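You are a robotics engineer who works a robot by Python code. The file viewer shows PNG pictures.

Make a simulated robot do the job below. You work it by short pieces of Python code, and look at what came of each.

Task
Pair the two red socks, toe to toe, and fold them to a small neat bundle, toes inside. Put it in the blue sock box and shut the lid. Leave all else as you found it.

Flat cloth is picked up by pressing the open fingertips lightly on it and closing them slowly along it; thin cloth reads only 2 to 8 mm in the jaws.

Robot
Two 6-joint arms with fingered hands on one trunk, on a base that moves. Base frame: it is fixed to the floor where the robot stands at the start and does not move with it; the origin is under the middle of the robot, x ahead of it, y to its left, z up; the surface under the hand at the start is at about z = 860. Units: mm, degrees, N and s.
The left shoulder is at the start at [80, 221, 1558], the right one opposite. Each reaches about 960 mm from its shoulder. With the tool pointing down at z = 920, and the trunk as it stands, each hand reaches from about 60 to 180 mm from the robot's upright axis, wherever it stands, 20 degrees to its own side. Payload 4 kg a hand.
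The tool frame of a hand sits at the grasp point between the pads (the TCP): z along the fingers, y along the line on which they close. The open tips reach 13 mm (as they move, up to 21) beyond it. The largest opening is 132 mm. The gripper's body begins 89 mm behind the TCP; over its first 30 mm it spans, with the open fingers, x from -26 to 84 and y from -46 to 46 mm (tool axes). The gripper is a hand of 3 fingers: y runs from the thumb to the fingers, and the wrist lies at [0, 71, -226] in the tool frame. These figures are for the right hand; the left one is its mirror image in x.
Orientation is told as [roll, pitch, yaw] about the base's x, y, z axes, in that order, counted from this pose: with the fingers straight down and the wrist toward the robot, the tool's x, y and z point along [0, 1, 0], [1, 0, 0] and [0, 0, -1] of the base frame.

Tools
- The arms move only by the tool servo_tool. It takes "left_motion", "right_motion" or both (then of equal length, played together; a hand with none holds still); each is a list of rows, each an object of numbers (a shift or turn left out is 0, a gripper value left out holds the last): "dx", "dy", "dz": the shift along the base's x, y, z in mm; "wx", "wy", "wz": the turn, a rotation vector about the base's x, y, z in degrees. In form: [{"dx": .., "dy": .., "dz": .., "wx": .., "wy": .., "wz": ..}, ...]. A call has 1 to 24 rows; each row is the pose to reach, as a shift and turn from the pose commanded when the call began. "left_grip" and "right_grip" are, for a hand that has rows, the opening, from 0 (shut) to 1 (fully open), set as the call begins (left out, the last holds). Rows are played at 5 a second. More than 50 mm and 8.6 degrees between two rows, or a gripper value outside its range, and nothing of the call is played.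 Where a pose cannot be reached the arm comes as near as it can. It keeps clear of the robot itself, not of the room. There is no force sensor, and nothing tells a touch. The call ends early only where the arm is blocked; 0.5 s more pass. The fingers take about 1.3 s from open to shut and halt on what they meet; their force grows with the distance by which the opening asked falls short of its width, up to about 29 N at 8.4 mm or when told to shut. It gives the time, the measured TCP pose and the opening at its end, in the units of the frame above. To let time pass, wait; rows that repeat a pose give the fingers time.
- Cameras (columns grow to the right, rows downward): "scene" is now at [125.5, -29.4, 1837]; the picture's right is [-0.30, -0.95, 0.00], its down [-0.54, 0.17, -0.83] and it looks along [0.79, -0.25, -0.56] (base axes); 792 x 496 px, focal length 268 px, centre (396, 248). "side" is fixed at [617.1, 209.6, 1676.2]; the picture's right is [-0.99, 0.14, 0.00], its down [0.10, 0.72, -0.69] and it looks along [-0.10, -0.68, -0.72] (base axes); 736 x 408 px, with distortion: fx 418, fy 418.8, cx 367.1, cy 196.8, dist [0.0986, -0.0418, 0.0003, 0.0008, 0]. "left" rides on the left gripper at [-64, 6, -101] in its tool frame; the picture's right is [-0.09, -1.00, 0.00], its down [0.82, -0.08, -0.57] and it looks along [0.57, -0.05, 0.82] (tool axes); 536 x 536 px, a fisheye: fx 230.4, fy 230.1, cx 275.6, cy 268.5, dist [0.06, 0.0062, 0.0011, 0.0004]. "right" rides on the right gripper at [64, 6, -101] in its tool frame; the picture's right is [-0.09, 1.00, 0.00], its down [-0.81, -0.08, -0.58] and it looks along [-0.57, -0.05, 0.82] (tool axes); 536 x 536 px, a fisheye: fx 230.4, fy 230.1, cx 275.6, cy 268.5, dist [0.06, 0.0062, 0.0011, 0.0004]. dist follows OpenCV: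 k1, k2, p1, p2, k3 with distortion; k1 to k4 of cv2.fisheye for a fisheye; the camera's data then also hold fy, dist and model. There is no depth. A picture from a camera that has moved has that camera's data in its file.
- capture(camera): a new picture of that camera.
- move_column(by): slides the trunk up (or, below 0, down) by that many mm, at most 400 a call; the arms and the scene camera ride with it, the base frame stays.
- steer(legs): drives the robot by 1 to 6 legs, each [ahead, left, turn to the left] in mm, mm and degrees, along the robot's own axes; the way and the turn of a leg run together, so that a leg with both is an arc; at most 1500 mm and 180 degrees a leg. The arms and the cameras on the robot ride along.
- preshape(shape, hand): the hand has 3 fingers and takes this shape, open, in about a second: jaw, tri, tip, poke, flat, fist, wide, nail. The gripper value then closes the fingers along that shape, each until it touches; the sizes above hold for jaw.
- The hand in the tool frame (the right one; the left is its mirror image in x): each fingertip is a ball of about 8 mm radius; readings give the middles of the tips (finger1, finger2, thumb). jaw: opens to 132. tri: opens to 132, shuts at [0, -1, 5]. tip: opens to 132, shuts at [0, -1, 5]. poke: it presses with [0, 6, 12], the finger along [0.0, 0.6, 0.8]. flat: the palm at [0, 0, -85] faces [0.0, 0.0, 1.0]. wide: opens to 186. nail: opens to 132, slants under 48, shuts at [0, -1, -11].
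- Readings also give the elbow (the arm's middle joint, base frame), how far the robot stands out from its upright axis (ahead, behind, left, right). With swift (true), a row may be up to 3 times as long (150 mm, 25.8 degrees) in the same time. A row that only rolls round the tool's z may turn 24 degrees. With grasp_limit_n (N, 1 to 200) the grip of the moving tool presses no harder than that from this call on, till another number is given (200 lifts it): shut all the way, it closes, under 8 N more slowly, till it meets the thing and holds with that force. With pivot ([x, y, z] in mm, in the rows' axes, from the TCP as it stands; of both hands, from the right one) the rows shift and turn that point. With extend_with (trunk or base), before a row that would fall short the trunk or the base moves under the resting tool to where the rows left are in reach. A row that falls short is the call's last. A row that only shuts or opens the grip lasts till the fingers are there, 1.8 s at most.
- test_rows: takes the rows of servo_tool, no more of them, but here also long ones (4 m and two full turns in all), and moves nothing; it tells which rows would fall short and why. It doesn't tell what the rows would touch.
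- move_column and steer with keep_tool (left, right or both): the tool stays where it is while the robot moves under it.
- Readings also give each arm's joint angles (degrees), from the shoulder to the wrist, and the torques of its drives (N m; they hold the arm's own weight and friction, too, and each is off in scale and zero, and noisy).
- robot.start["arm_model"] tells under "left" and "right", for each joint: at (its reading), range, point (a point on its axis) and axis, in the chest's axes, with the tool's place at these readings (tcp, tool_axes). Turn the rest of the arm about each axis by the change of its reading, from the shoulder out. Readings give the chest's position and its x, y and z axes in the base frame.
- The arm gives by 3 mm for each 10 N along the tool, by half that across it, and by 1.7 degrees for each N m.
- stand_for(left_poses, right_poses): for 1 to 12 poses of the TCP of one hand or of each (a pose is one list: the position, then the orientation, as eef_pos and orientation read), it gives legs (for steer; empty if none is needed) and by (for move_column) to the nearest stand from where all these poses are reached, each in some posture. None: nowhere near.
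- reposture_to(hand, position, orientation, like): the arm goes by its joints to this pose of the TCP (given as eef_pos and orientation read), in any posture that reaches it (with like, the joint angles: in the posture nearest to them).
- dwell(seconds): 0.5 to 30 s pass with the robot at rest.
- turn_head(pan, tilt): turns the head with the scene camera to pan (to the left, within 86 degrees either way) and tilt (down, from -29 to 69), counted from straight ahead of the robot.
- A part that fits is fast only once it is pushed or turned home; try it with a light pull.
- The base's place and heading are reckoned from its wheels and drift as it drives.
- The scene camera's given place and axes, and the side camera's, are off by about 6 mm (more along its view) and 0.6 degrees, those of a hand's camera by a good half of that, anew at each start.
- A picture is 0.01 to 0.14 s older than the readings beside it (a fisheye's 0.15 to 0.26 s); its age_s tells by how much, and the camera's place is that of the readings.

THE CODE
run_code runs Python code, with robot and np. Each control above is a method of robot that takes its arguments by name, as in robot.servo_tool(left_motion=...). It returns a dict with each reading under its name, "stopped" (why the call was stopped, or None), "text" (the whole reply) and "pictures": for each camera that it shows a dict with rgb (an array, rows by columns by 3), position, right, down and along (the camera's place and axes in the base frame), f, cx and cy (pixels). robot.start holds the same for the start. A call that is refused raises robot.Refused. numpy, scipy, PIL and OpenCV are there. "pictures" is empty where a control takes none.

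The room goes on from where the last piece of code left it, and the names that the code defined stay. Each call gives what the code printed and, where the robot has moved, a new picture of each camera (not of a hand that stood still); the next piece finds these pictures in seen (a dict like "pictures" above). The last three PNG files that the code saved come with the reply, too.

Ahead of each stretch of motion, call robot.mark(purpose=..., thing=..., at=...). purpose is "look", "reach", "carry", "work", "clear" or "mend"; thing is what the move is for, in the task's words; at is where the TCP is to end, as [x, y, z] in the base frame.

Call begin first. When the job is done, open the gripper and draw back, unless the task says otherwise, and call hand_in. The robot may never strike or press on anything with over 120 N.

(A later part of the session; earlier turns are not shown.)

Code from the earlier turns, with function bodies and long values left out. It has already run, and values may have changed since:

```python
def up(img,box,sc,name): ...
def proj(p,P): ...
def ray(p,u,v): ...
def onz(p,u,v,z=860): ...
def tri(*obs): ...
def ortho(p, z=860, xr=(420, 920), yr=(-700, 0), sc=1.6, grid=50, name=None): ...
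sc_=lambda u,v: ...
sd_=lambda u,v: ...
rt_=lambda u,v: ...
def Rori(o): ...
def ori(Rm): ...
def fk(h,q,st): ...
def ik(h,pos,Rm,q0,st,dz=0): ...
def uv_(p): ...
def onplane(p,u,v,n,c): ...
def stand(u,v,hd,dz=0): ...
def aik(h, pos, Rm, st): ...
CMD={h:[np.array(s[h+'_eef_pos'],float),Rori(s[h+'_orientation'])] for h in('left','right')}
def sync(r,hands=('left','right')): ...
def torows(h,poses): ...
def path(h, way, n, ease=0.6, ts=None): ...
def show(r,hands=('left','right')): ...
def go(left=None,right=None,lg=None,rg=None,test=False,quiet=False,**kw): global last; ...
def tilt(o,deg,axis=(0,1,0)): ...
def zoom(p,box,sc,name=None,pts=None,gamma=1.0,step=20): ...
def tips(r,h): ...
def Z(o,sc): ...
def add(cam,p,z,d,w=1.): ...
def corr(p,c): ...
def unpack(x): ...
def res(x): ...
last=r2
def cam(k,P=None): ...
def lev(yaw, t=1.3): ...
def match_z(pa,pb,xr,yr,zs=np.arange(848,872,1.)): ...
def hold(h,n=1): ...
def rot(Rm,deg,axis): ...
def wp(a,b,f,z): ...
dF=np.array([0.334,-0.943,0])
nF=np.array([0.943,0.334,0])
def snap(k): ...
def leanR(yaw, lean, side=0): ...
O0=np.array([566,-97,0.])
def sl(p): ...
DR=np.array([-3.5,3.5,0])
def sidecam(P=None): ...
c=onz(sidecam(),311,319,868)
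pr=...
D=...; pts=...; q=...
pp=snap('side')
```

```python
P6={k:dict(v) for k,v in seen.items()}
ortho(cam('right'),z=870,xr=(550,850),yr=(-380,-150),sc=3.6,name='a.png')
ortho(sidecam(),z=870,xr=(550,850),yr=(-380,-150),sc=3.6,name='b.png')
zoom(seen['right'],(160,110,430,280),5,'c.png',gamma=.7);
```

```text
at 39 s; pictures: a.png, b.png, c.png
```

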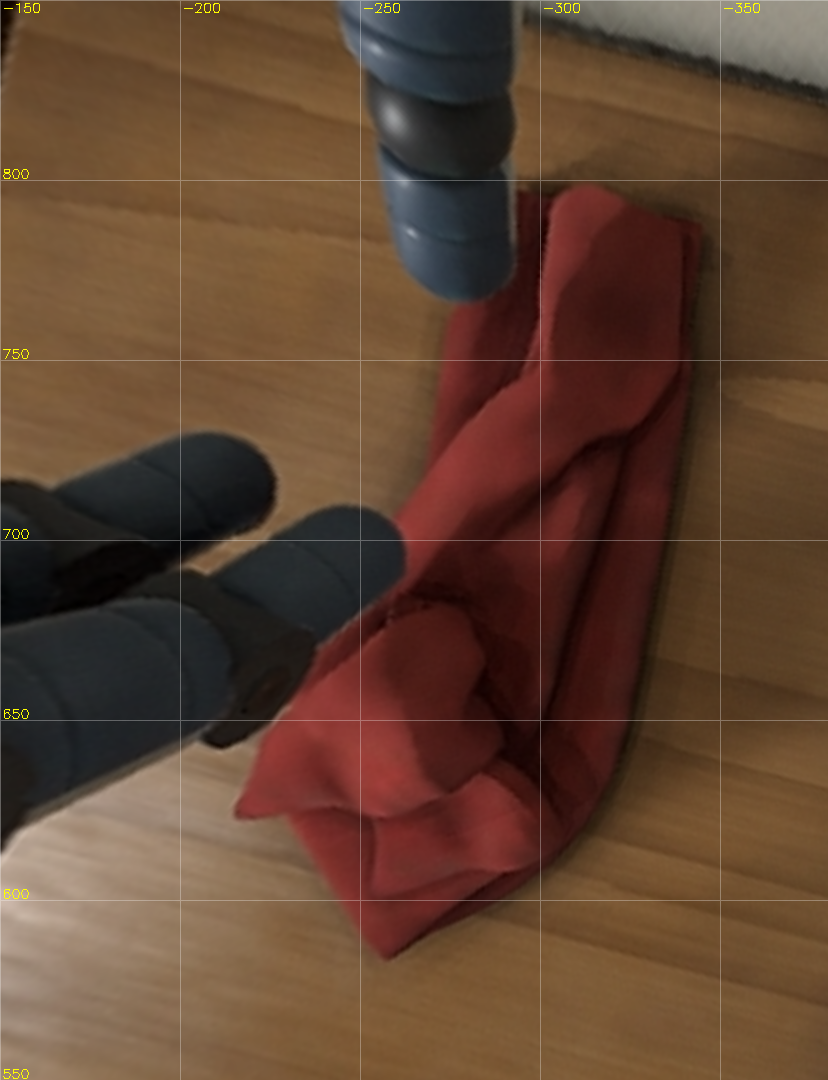

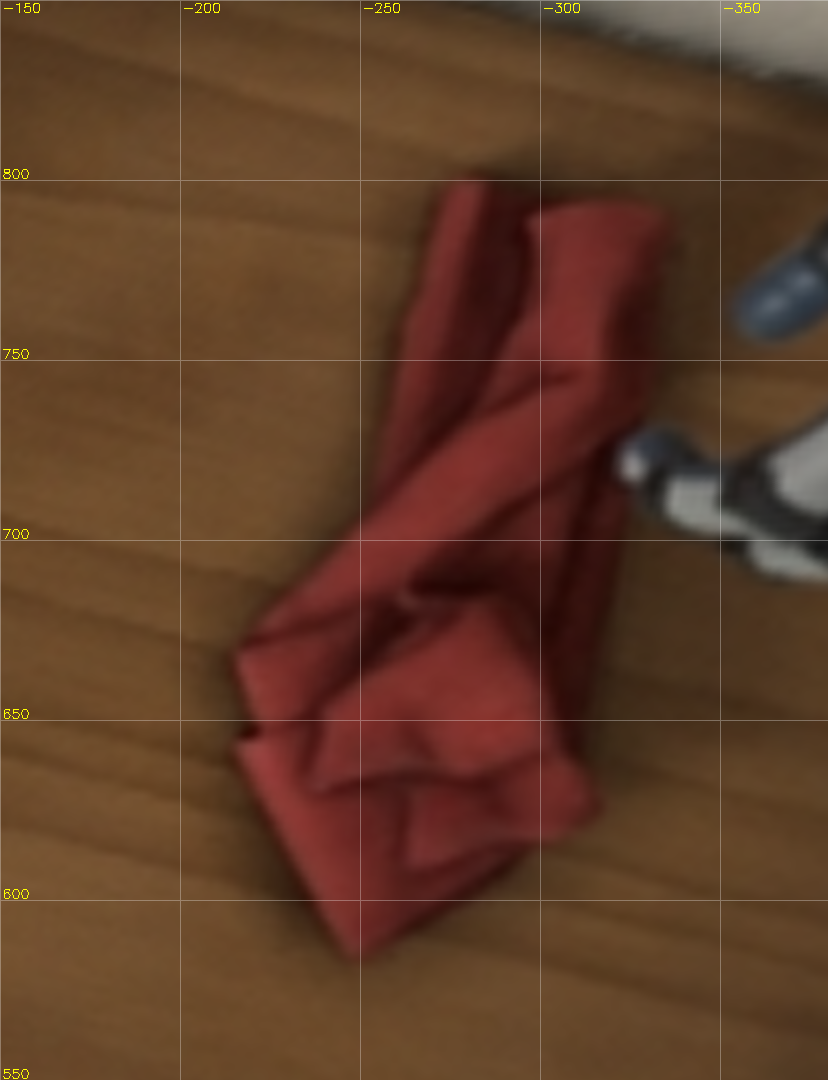

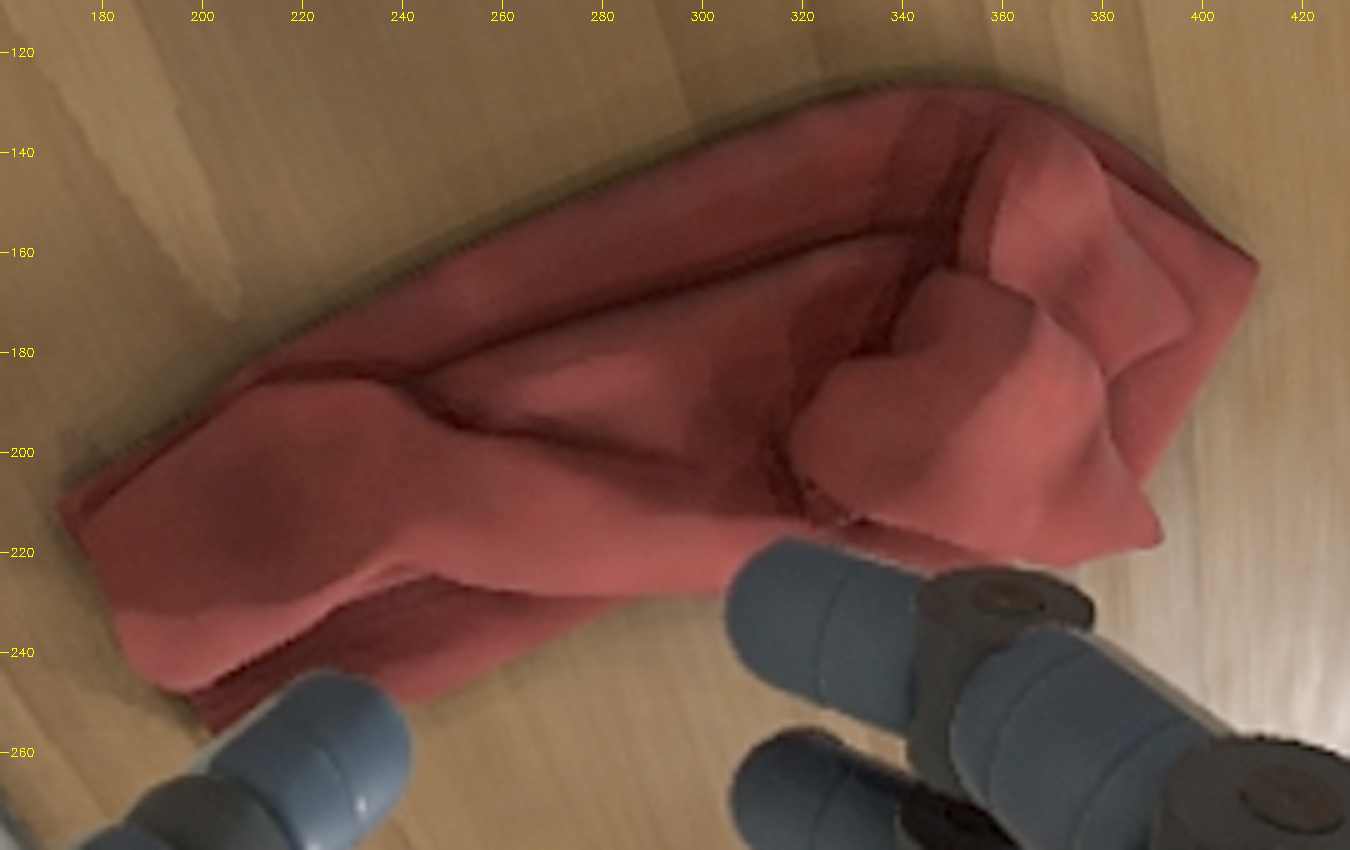

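```python
cr,cs=cam('right'),sidecam()
zr=Z((160,110),5); zs=Z((235,255),7)
for n,a,b in [('Btip',(1162,542),(662,360)),('Atip',(1193,325),(726,278)),('fold outer',(1258,262),(814,308)),('A shoulder',(1040,112),(660,140)),('B back',(795,440),(483,255)),('B shoulder',(945,270),(610,175)),('Bcuff L',(165,688),(137,256)),('Bcuff R',(82,525),(140,158))]:
    print(n,tri((cr,*zr(*a)),(cs,*zs(*b))))
for n,a,z in [('Acuff R',(60,510),866),('Acuff mid',(205,728),862),('A left edge',(430,697),868),('A right edge',(270,360),866)]: print(n,onz(cr,*zr(*a),z))
print('wall',uv_(onz(cr,130,228,860)),uv_(onz(cr,200,318,860)))
```

```text
Btip (array([ 630.8, -228. ,  886.7]), [0.4, 0.4])
Atip (array([ 608. , -258.2,  878.2]), [2.0, 2.0])
fold outer (array([ 581.6, -253.5,  862.8]), [2.5, 2.5])
A shoulder (array([ 623.4, -307.4,  883.5]), [2.8, 2.8])
B back (array([ 681.9, -278.8,  874.4]), [1.4, 1.4])
B shoulder (array([ 644.4, -294.5,  883.1]), [2.3, 2.3])
Bcuff L (array([ 795.3, -304.2,  863.1]), [4.9, 4.9])
Bcuff R (array([ 791. , -338.4,  861.6]), [0.6, 0.6])
Acuff R [ 789.4 -343.3  866. ]
Acuff mid [ 801.2 -293.4  862. ]
A left edge [ 760.9 -274.   868. ]
A right edge [ 744.1 -340.   866. ]
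wall [ 898.5 -137.7  860. ] [894.3  -7.2 860. ]
at 39 s; pictures: none, as the robot has not moved
```

```python
p=cam('right'); T=np.array(last['right_eef_pos']); Rt=Rori(last['right_orientation'])
for px in [(114,322),(117,400),(136,316),(440,275),(458,400)]:
    for xt in ((0,) if px[0]<200 else (12,)):
        X=onplane(p,*px,Rt[:,0],T@Rt[:,0]+xt); print(px,Rt.T@(X-T))
Rc=leanR(171,0,-7)
print(np.array([[12,24.4,5.1],[-12,24.4,5.1],[0,-25.6,4.2]])@Rc.T)
for pos,Rm in [((767.5,-303,877),Rc),((750,-300,877),Rc),((725,-296,930),leanR(165,0,-3)),((685,-290,955),leanR(157,-8)),((645,-262,935),leanR(146,-18)),((618,-242,900),leanR(140,-28))]:
    q,D,pts=aik('right',pos,Rm,last);print(pos,q,round(D),uv_(pts[3]),uv_(pts[5]))
```

```text
(114, 322) [  0.  -75.1 -37. ]
(117, 400) [  0.  -52.9 -73.5]
(136, 316) [  0.  -63.9 -33.1]
(440, 275) [ 12.   66.8 -35.2]
(458, 400) [ 12.   44.8 -82.7]
[[-26.1  -8.6  -3.6]
 [-22.3  15.   -6.5]
 [ 25.2  -4.5  -4.2]]
(767.5, -303, 877) [  -7.1   21.1    0.    54.5  -24.7  -40.6 -152.1] 672 [ 447.5 -201.7 1222.3] [ 746.   -80.8 1100.9]
(750, -300, 877) [  -7.7   17.6    0.    59.6  -24.4  -42.4 -152.4] 660 [ 428.  -207.8 1212.7] [ 728.3  -82.4 1100.9]
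(725, -296, 930) [  -7.6   11.     0.    78.2  -20.8  -54.2 -151.1] 605 [ 390.1 -223.9 1197.6] [ 705.5  -92.8 1155.3]
(685, -290, 955) [ -11.3    0.6    0.    93.1  -30.9  -55.6 -136.3] 549 [ 327.4 -247.  1183.8] [ 635.6  -94.6 1168.5]
(645, -262, 935) [ -23.9   -4.5    0.    91.7  -54.7  -62.  -105.6] 554 [ 296.5 -260.3 1181.5] [ 561.2  -47.1 1127.5]
(618, -242, 900) [-34.8  -3.8   0.   80.3 -70.8 -71.6 -82.6] 597 [ 298.3 -255.6 1181.6] [ 507.5   -8.2 1065.7]
at 39 s; pictures: none, as the robot has not moved
```

```python
robot.mark(purpose='reach',thing='cuffs of the paired socks',at=[764,-302,876])
Rc=leanR(169,-3,-6)
pr=path('right',[((758,-300,908),leanR(167,-3,-5)),((763.5,-301.5,876),Rc)],8,ts=[0,.62,1])
r=go(None,pr,rg=0.21)
pp=snap('right'); zoom(pp,(60,130,430,400),3.3,'a.png',gamma=.7);
pp=snap('side'); zoom(pp,(205,215,405,350),6,'b.png',gamma=.7);
```

```text
t 40.7 stopped None
right [ 763.5 -302.   878.7] [  5.9   3.  169.5] w 29.2 | cmd [ 763.5 -301.5  876. ] [  6.    3.  169.3]
   tips [[11.2, 22.7, 4.8], [-12.7, 20.9, 4.3], [0.1, -22.5, 4.3]] q [-7.5, 17.8, 0.0, 59.0, -27.2, -39.6, -148.0] tq [1.78, 10.95, -1.19, 5.29, 0.08, 0.34, 0.14]
at 41 s; pictures: scene, right, side, a.png, b.png
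```

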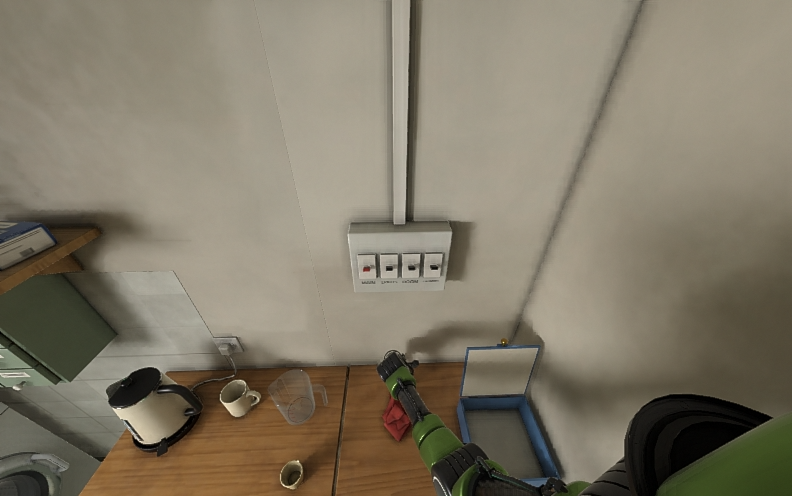

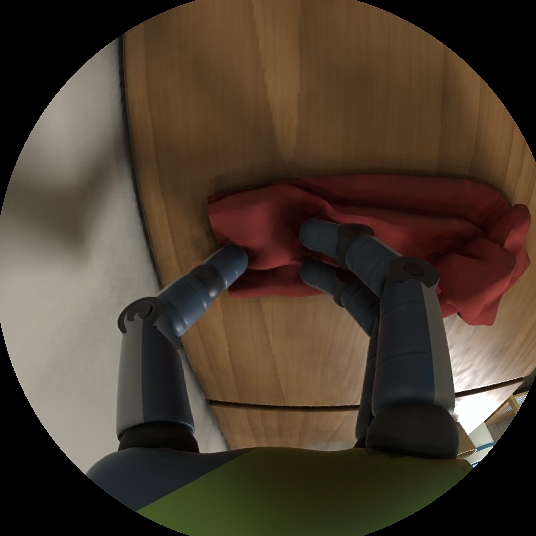

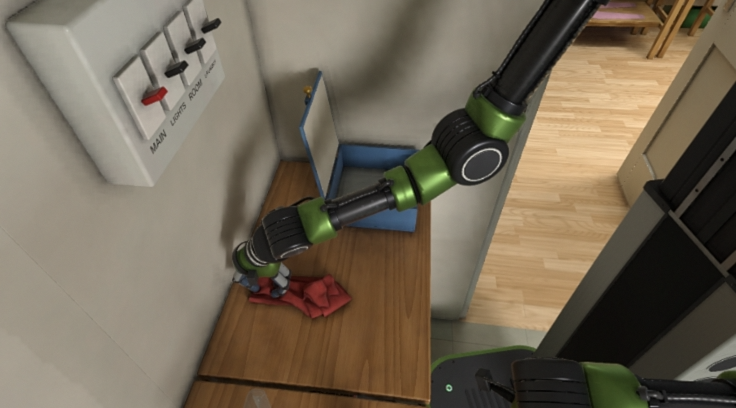

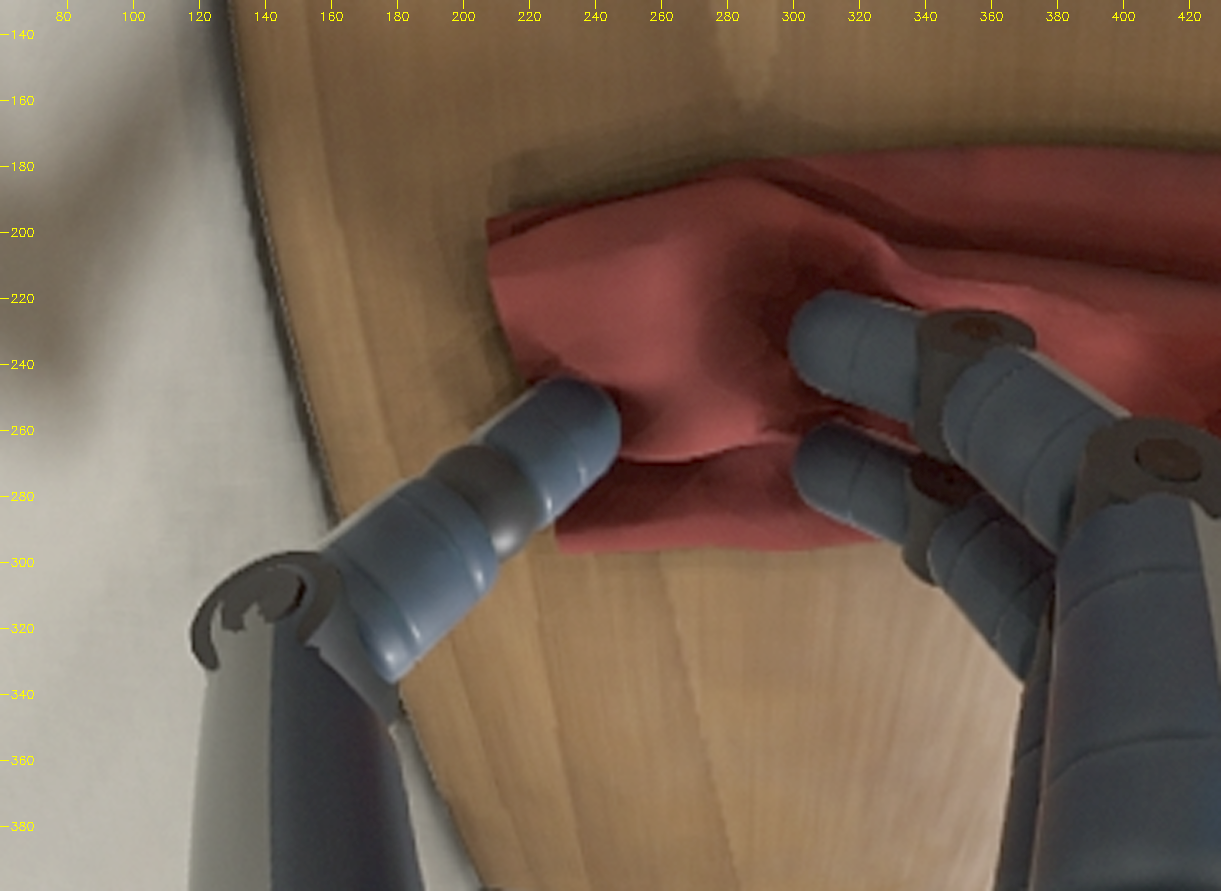

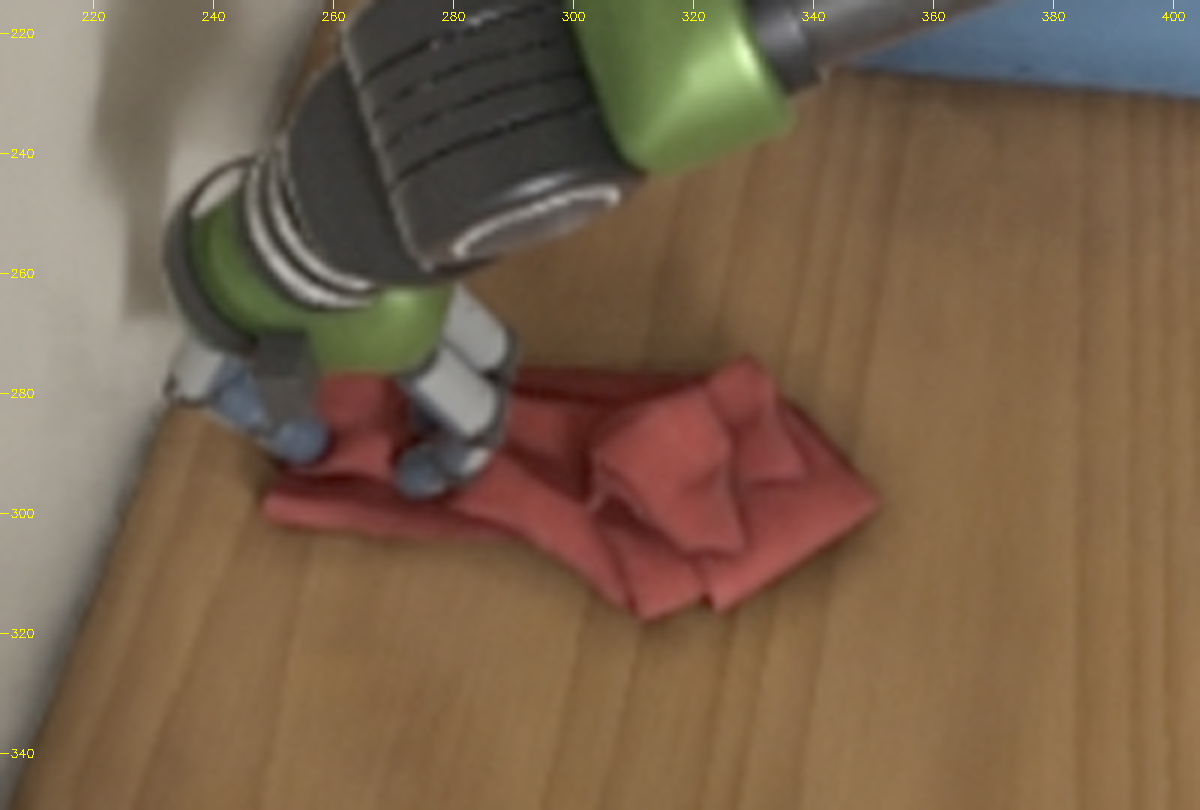

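```python
p0=CMD['right'][0].copy(); dL=np.array([np.cos(np.radians(169)),np.sin(np.radians(169)),0])
pr=[(p0+dL*min(13,2.2*(i+1))+[0,0,-1.5],leanR(169,min(1,-3+2*(i+1)),-6)) for i in range(7)]
r=go(None,pr,rg=0,grasp_limit_n=7.9)
pp=snap('right'); zoom(pp,(130,130,430,350),4,'a.png',gamma=.6);
pp=snap('side'); zoom(pp,(205,215,405,350),6,'b.png',gamma=.7);
```

```text
t 42.9 stopped None
right [ 752.5 -299.7  877.7] [  5.8  -0.7 168.9] w 0.2 | cmd [ 750.7 -299.   874.5] [  6.   -1.  168.9]
   tips [[12.0, 3.9, 6.1], [-12.1, 3.4, 5.0], [-0.2, -14.3, 4.0]] q [-7.5, 18.0, 0.0, 59.6, -24.1, -43.6, -150.5] tq [1.01, 9.03, -1.44, 3.52, 0.18, -0.26, 0.22]
at 43 s; pictures: scene, right, side, a.png, b.png
```

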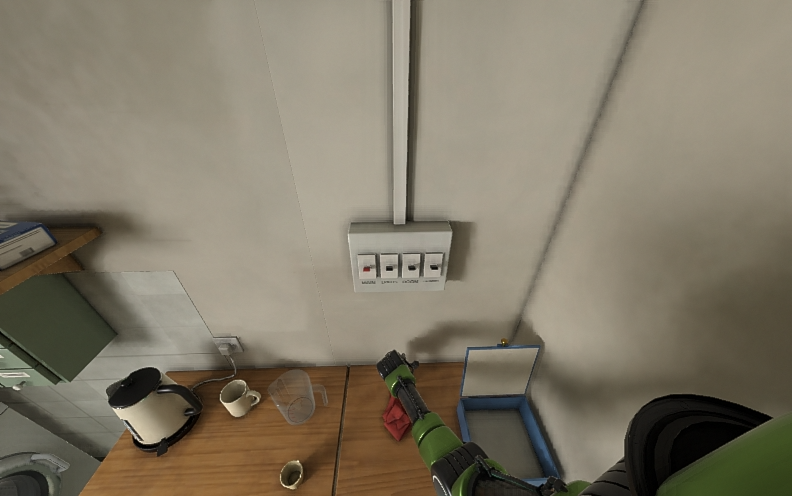

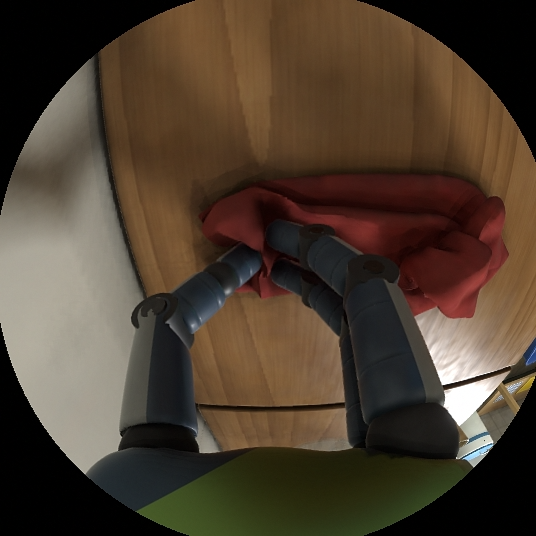

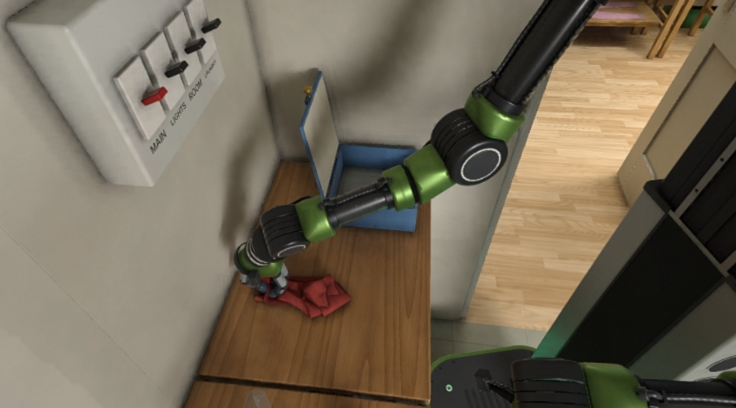

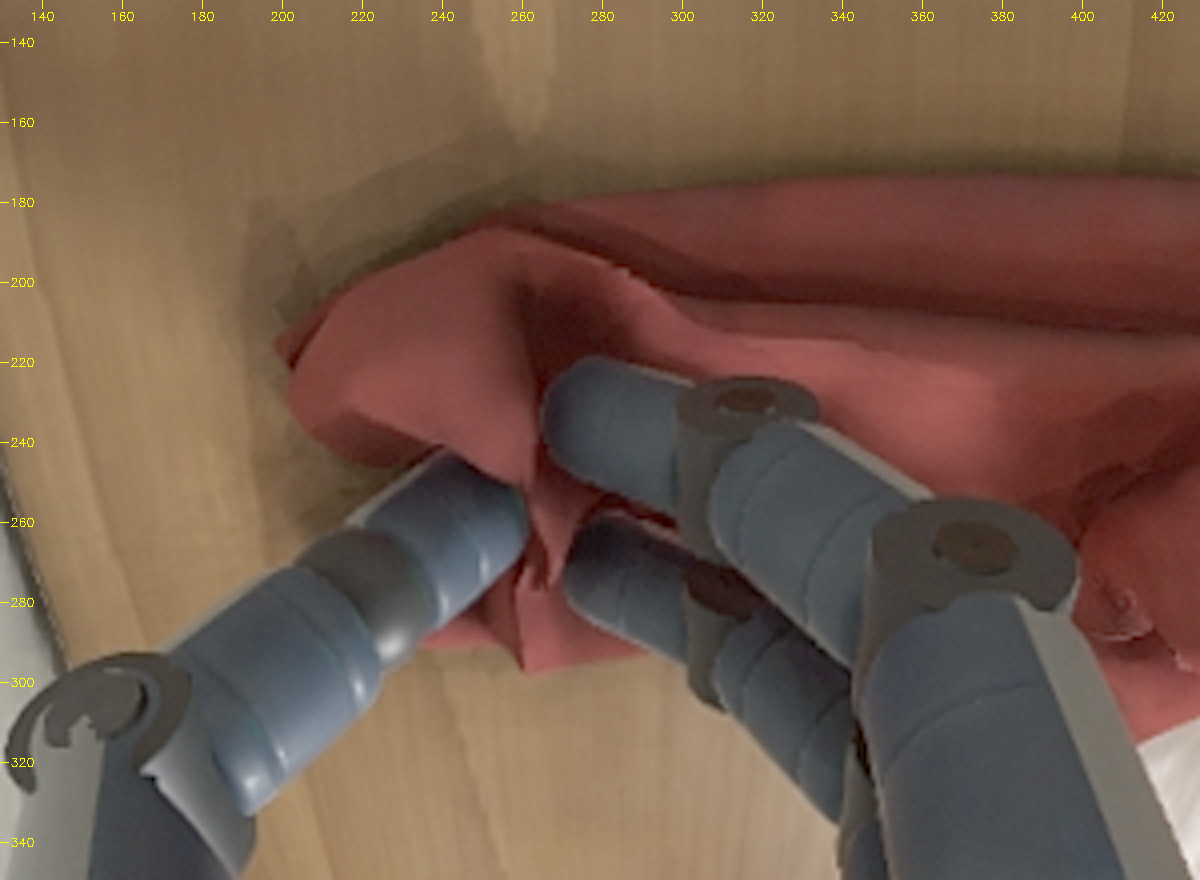

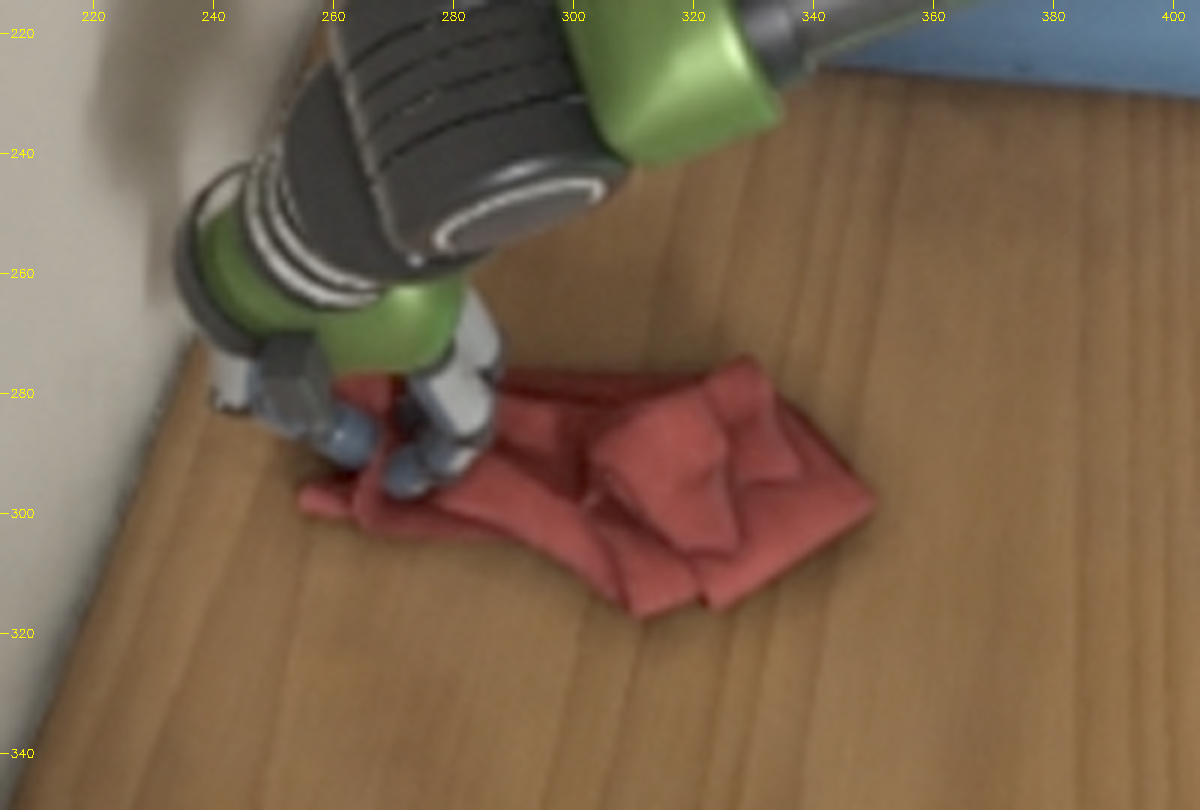

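```python
robot.mark(purpose='work',thing='cuffs of the paired socks, fold',at=[622,-245,900])
pr=path('right',[((746,-299,902),leanR(168,1,-4)),((727,-296,932),leanR(165,0,-2)),((692,-291,949),leanR(158,-5))],8)
r=go(None,pr,rg=0,grasp_limit_n=18)
pp=snap('right'); zoom(pp,(100,100,470,380),3.3,'a.png',gamma=.6);
pp=snap('side'); zoom(pp,(225,215,405,350),6,'b.png',gamma=.7);
```

```text
t 45.0 stopped None
right [ 692.3 -291.1  948.1] [ -0.2   5.  157.9] w 0.1 | cmd [ 692. -291.  949.] [  0.   5. 158.]
   tips [[12.2, 2.9, 6.0], [-12.7, 2.3, 3.9], [-0.2, -10.9, 3.6]] q [-9.9, 2.5, 0.0, 90.8, -27.0, -56.1, -139.9] tq [0.52, 8.95, -1.24, 8.82, -0.23, 0.21, 0.1]
at 45 s; pictures: scene, right, side, a.png, b.png
```

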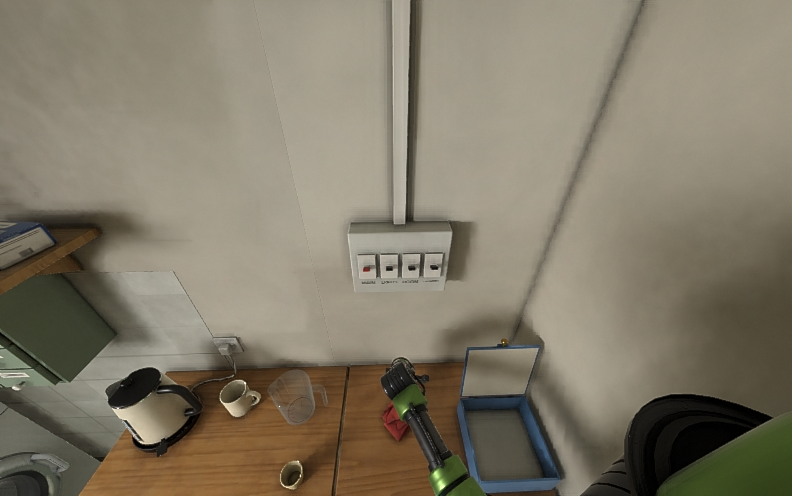

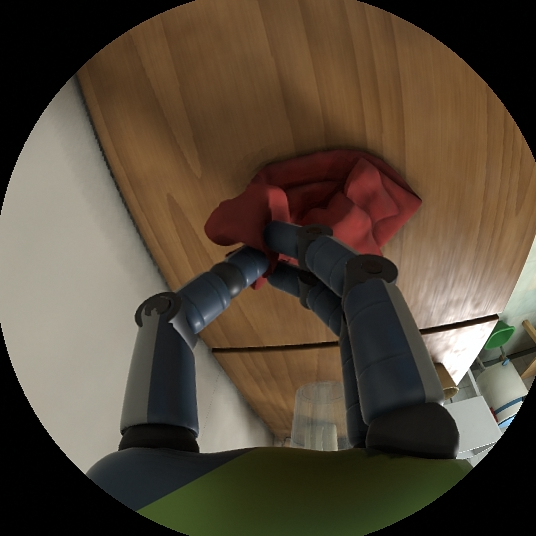

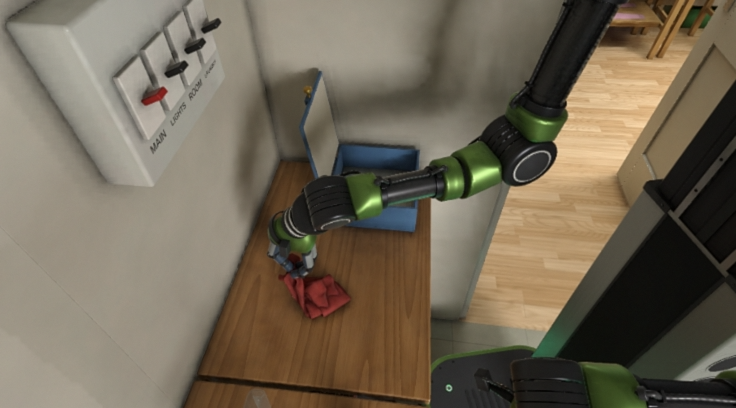

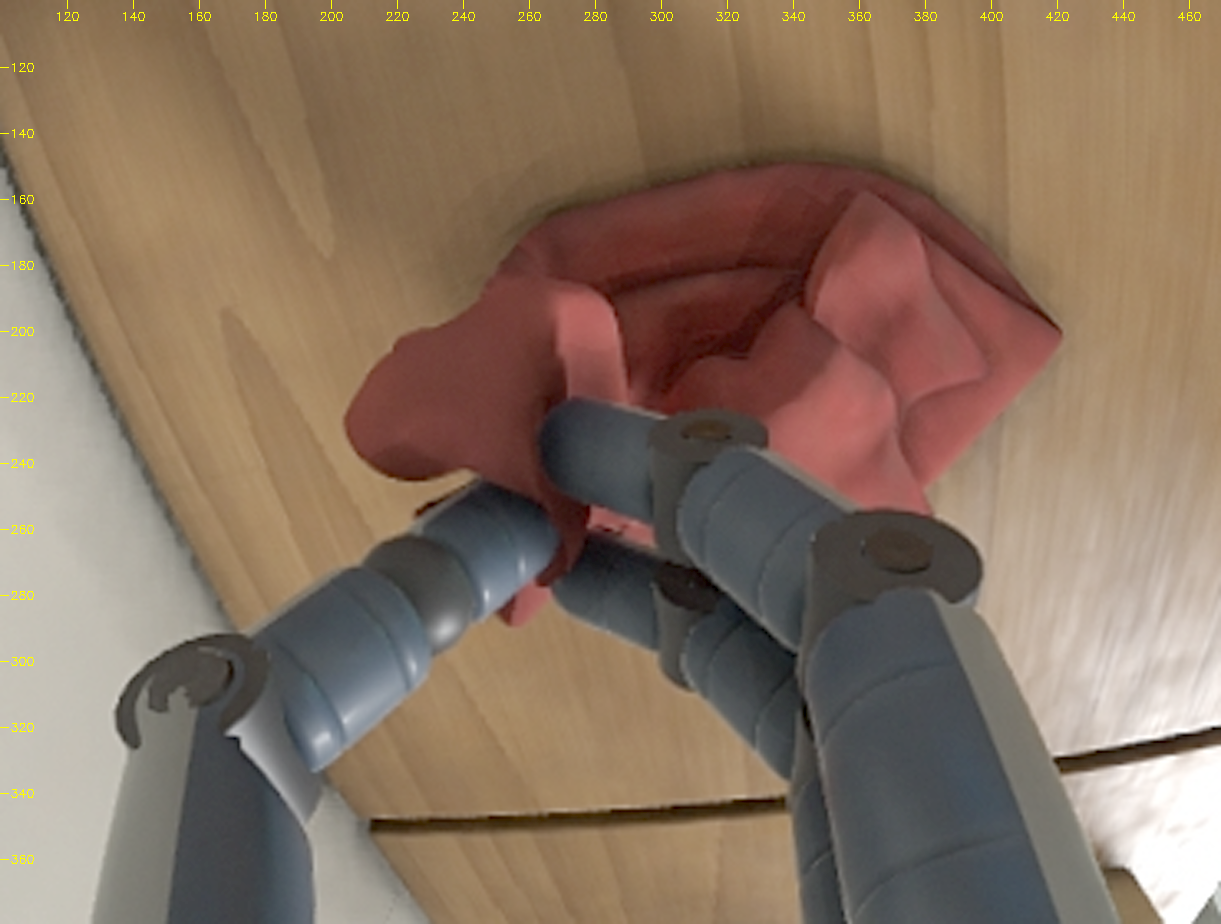

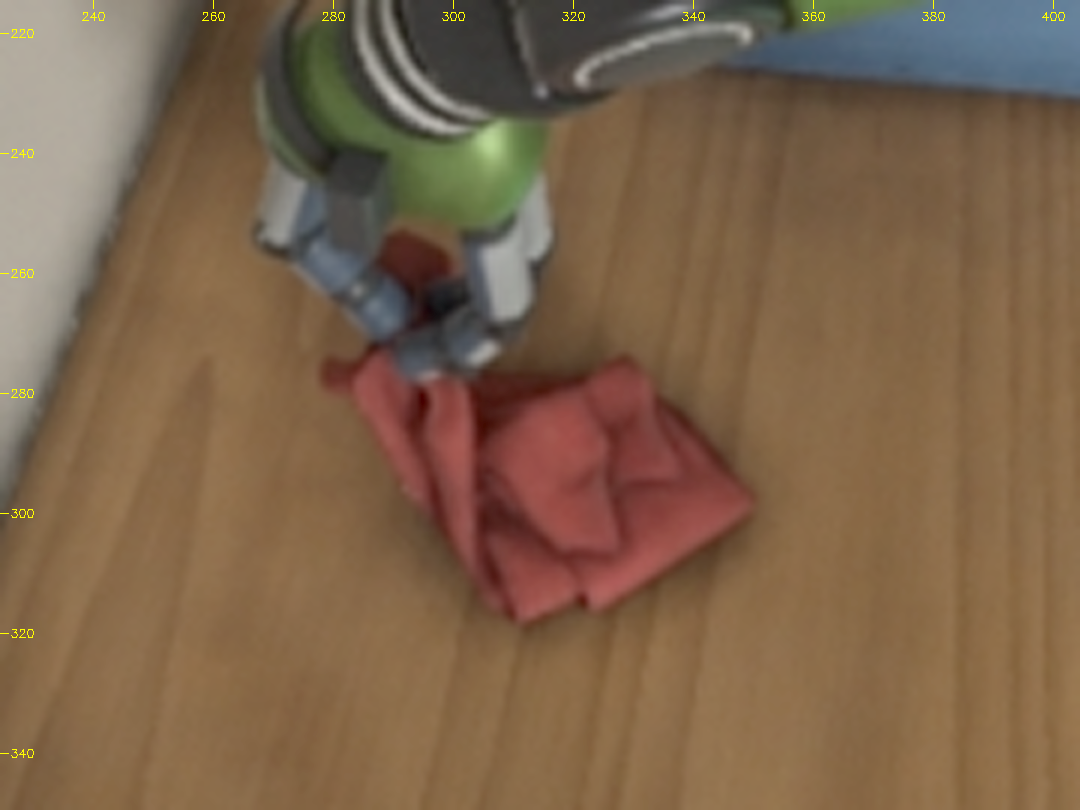

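```python
pr=path('right',[((662,-277,944),leanR(153,-19)),((638,-261,926),leanR(149,-34)),((622,-250,902),leanR(146,-47))],10)
for k in (2,5,7,9):
    q,D,pts=aik('right',*pr[k],last);print(q,round(D),pts[3],pts[5])
print(fk('left',last['left_joint angles'],last)[2][[3,5,6]],cam('left')['position'])
t=go(None,pr,test=True)
```

```text
[ -16.5   -3.4    0.    93.1  -44.4  -52.7 -121.7] 549 [ 227.3 -325.4 1183.8] [ 554.4 -225.7 1144.9]
[-28.8  -7.8   0.   87.5 -74.  -58.  -89.7] 571 [ 201.1 -336.4 1183.7] [ 489.1 -175.2 1086.2]
[-36.   -6.5   0.   77.7 -87.6 -67.3 -73.5] 606 [ 208.8 -332.7 1183.5] [ 459.8 -147.6 1038.1]
[-39.9  -3.9   0.   68.6 -93.9 -74.5 -64.7] 635 [ 221.9 -321.9 1183.7] [ 445.7 -132.3 1003.8]
[[  54.5  138.7 1216.7]
 [ 392.2   79.6 1185.6]
 [ 371.3   64.2 1120.6]] [ 419.8   13.5 1045. ]
every row is in reach
right fingertips at the last pose, as now bent (base frame): [[617.0, -263.0, 895.0], [630.0, -242.0, 897.0], [631.0, -257.0, 906.0]]
at 45 s; pictures: scene, side
```

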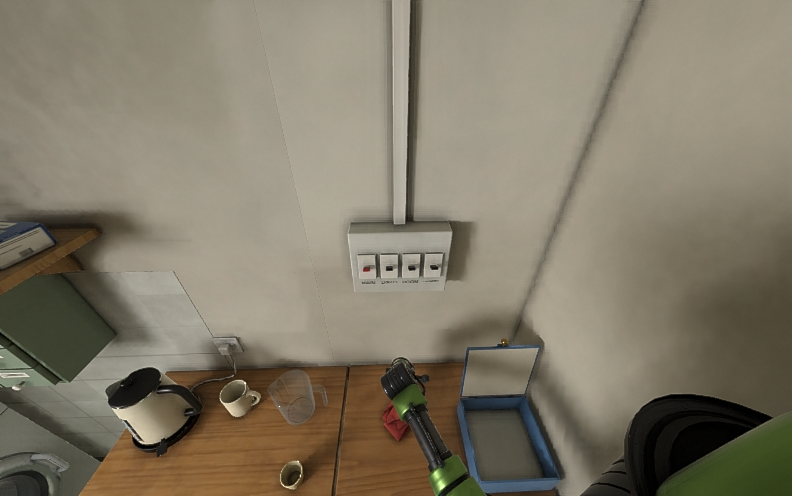

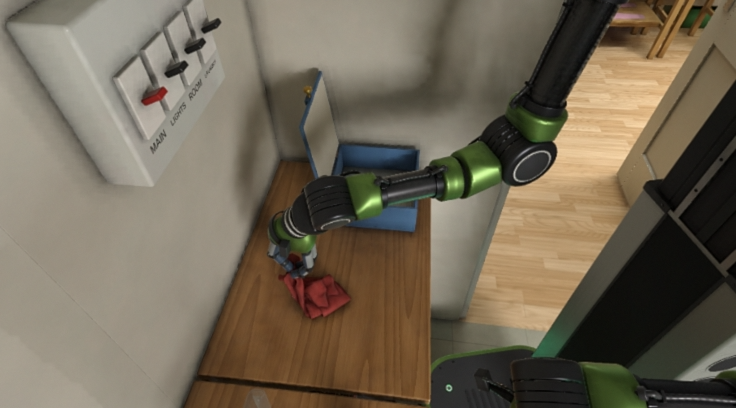

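```python
r=go(None,pr)
pp=snap('right'); zoom(pp,(100,100,470,380),3.3,'a.png',gamma=.6);
pp=snap('side'); zoom(pp,(255,235,405,350),7,'b.png',gamma=.7);
```

```text
t 48.2 stopped None
right [ 622.2 -250.7  902.4] [ -0.1  46.8 146.1] w 0.1 | cmd [ 622. -250.  902.] [  0.  47. 146.]
   tips [[12.2, 2.9, 6.0], [-12.7, 2.3, 3.9], [-0.2, -10.9, 3.6]] q [-40.4, -4.6, 0.0, 69.9, -93.6, -74.8, -65.1] tq [1.16, 5.46, -1.2, 6.05, -0.88, -0.46, 0.15]
at 48 s; pictures: scene, right, side, a.png, b.png
```

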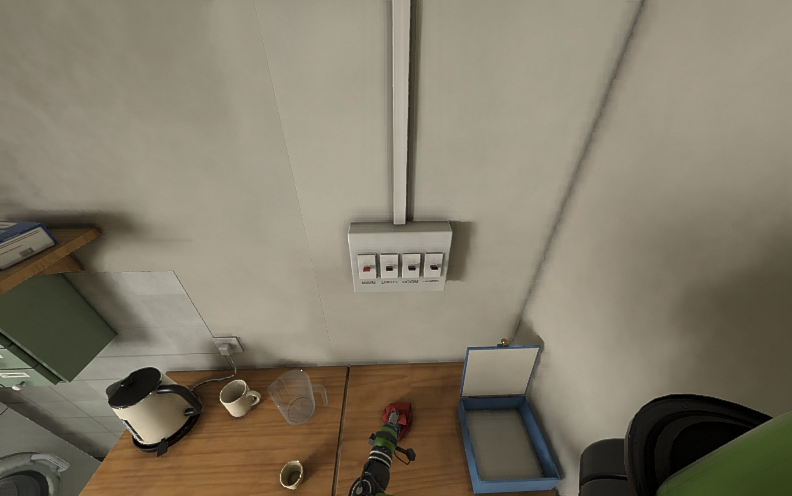

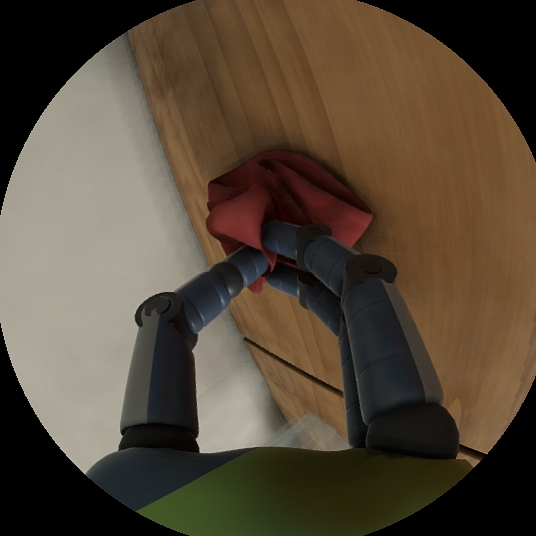

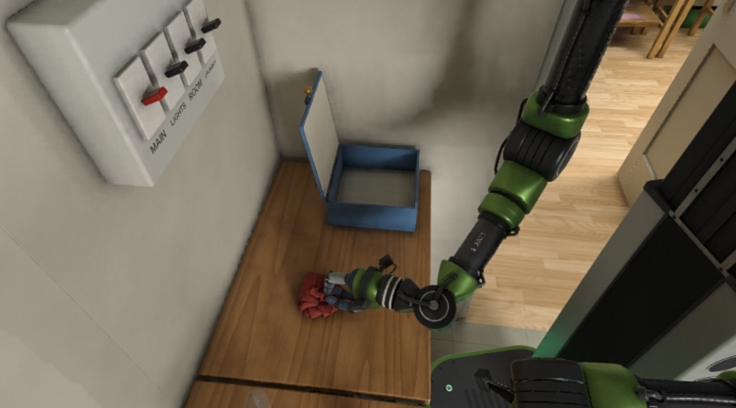

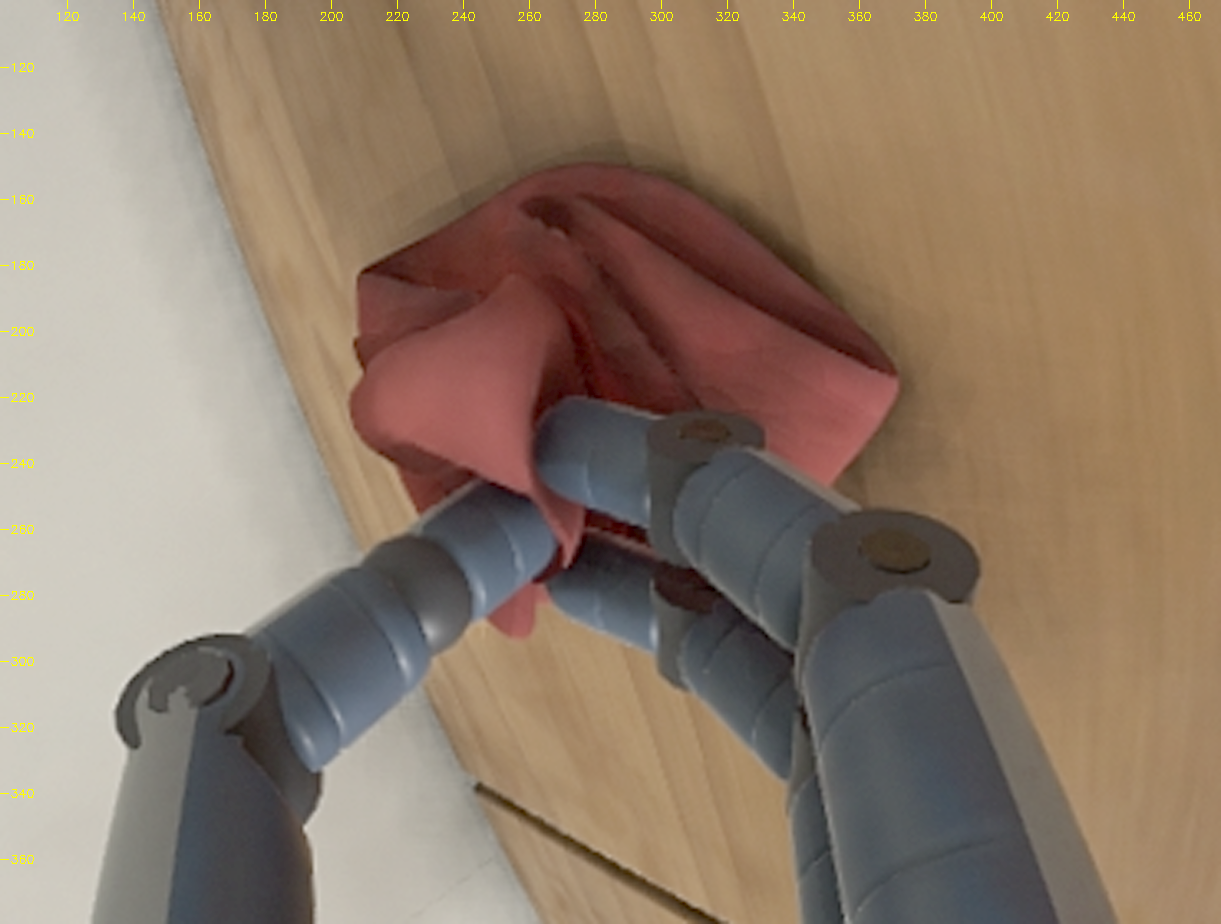

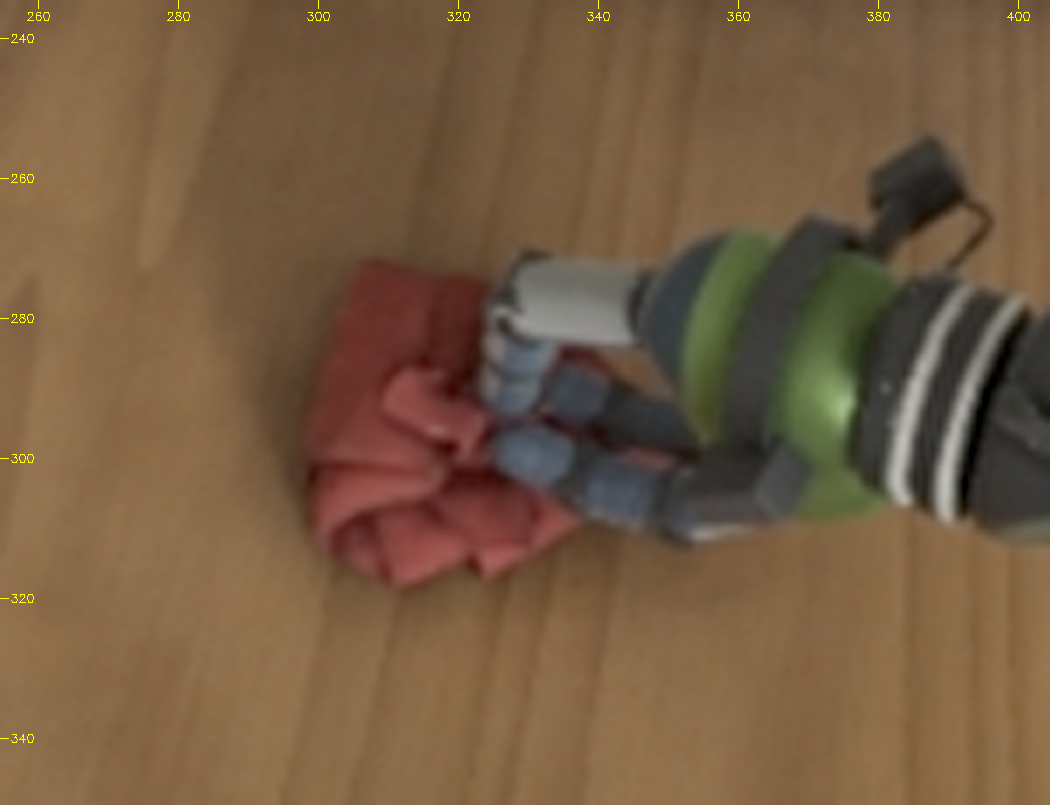

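```python
r=go(None,path('right',[((613,-240,899),leanR(143,-50))],3))
pp=snap('right'); zoom(pp,(100,100,470,380),3.3,'a.png',gamma=.6);
pp=snap('side'); zoom(pp,(255,235,405,350),7,'b.png',gamma=.7);
pp=snap('scene'); zoom(pp,(355,385,445,470),10,'c.png',gamma=.7);
```

```text
t 49.3 stopped None
right [ 613.1 -241.8  898.2] [ -0.1  50.1 143.3] w 0.1 | cmd [ 613. -240.  899.] [ -0.  50. 143.]
   tips [[12.0, 2.1, 6.1], [-12.7, 2.3, 3.9], [-0.2, -10.9, 3.6]] q [-44.3, -1.6, 0.0, 63.7, -94.1, -82.6, -61.7] tq [0.21, 6.94, -1.28, 6.33, -0.65, -0.62, 0.17]
at 49 s; pictures: scene, right, side, a.png, b.png, c.png
```

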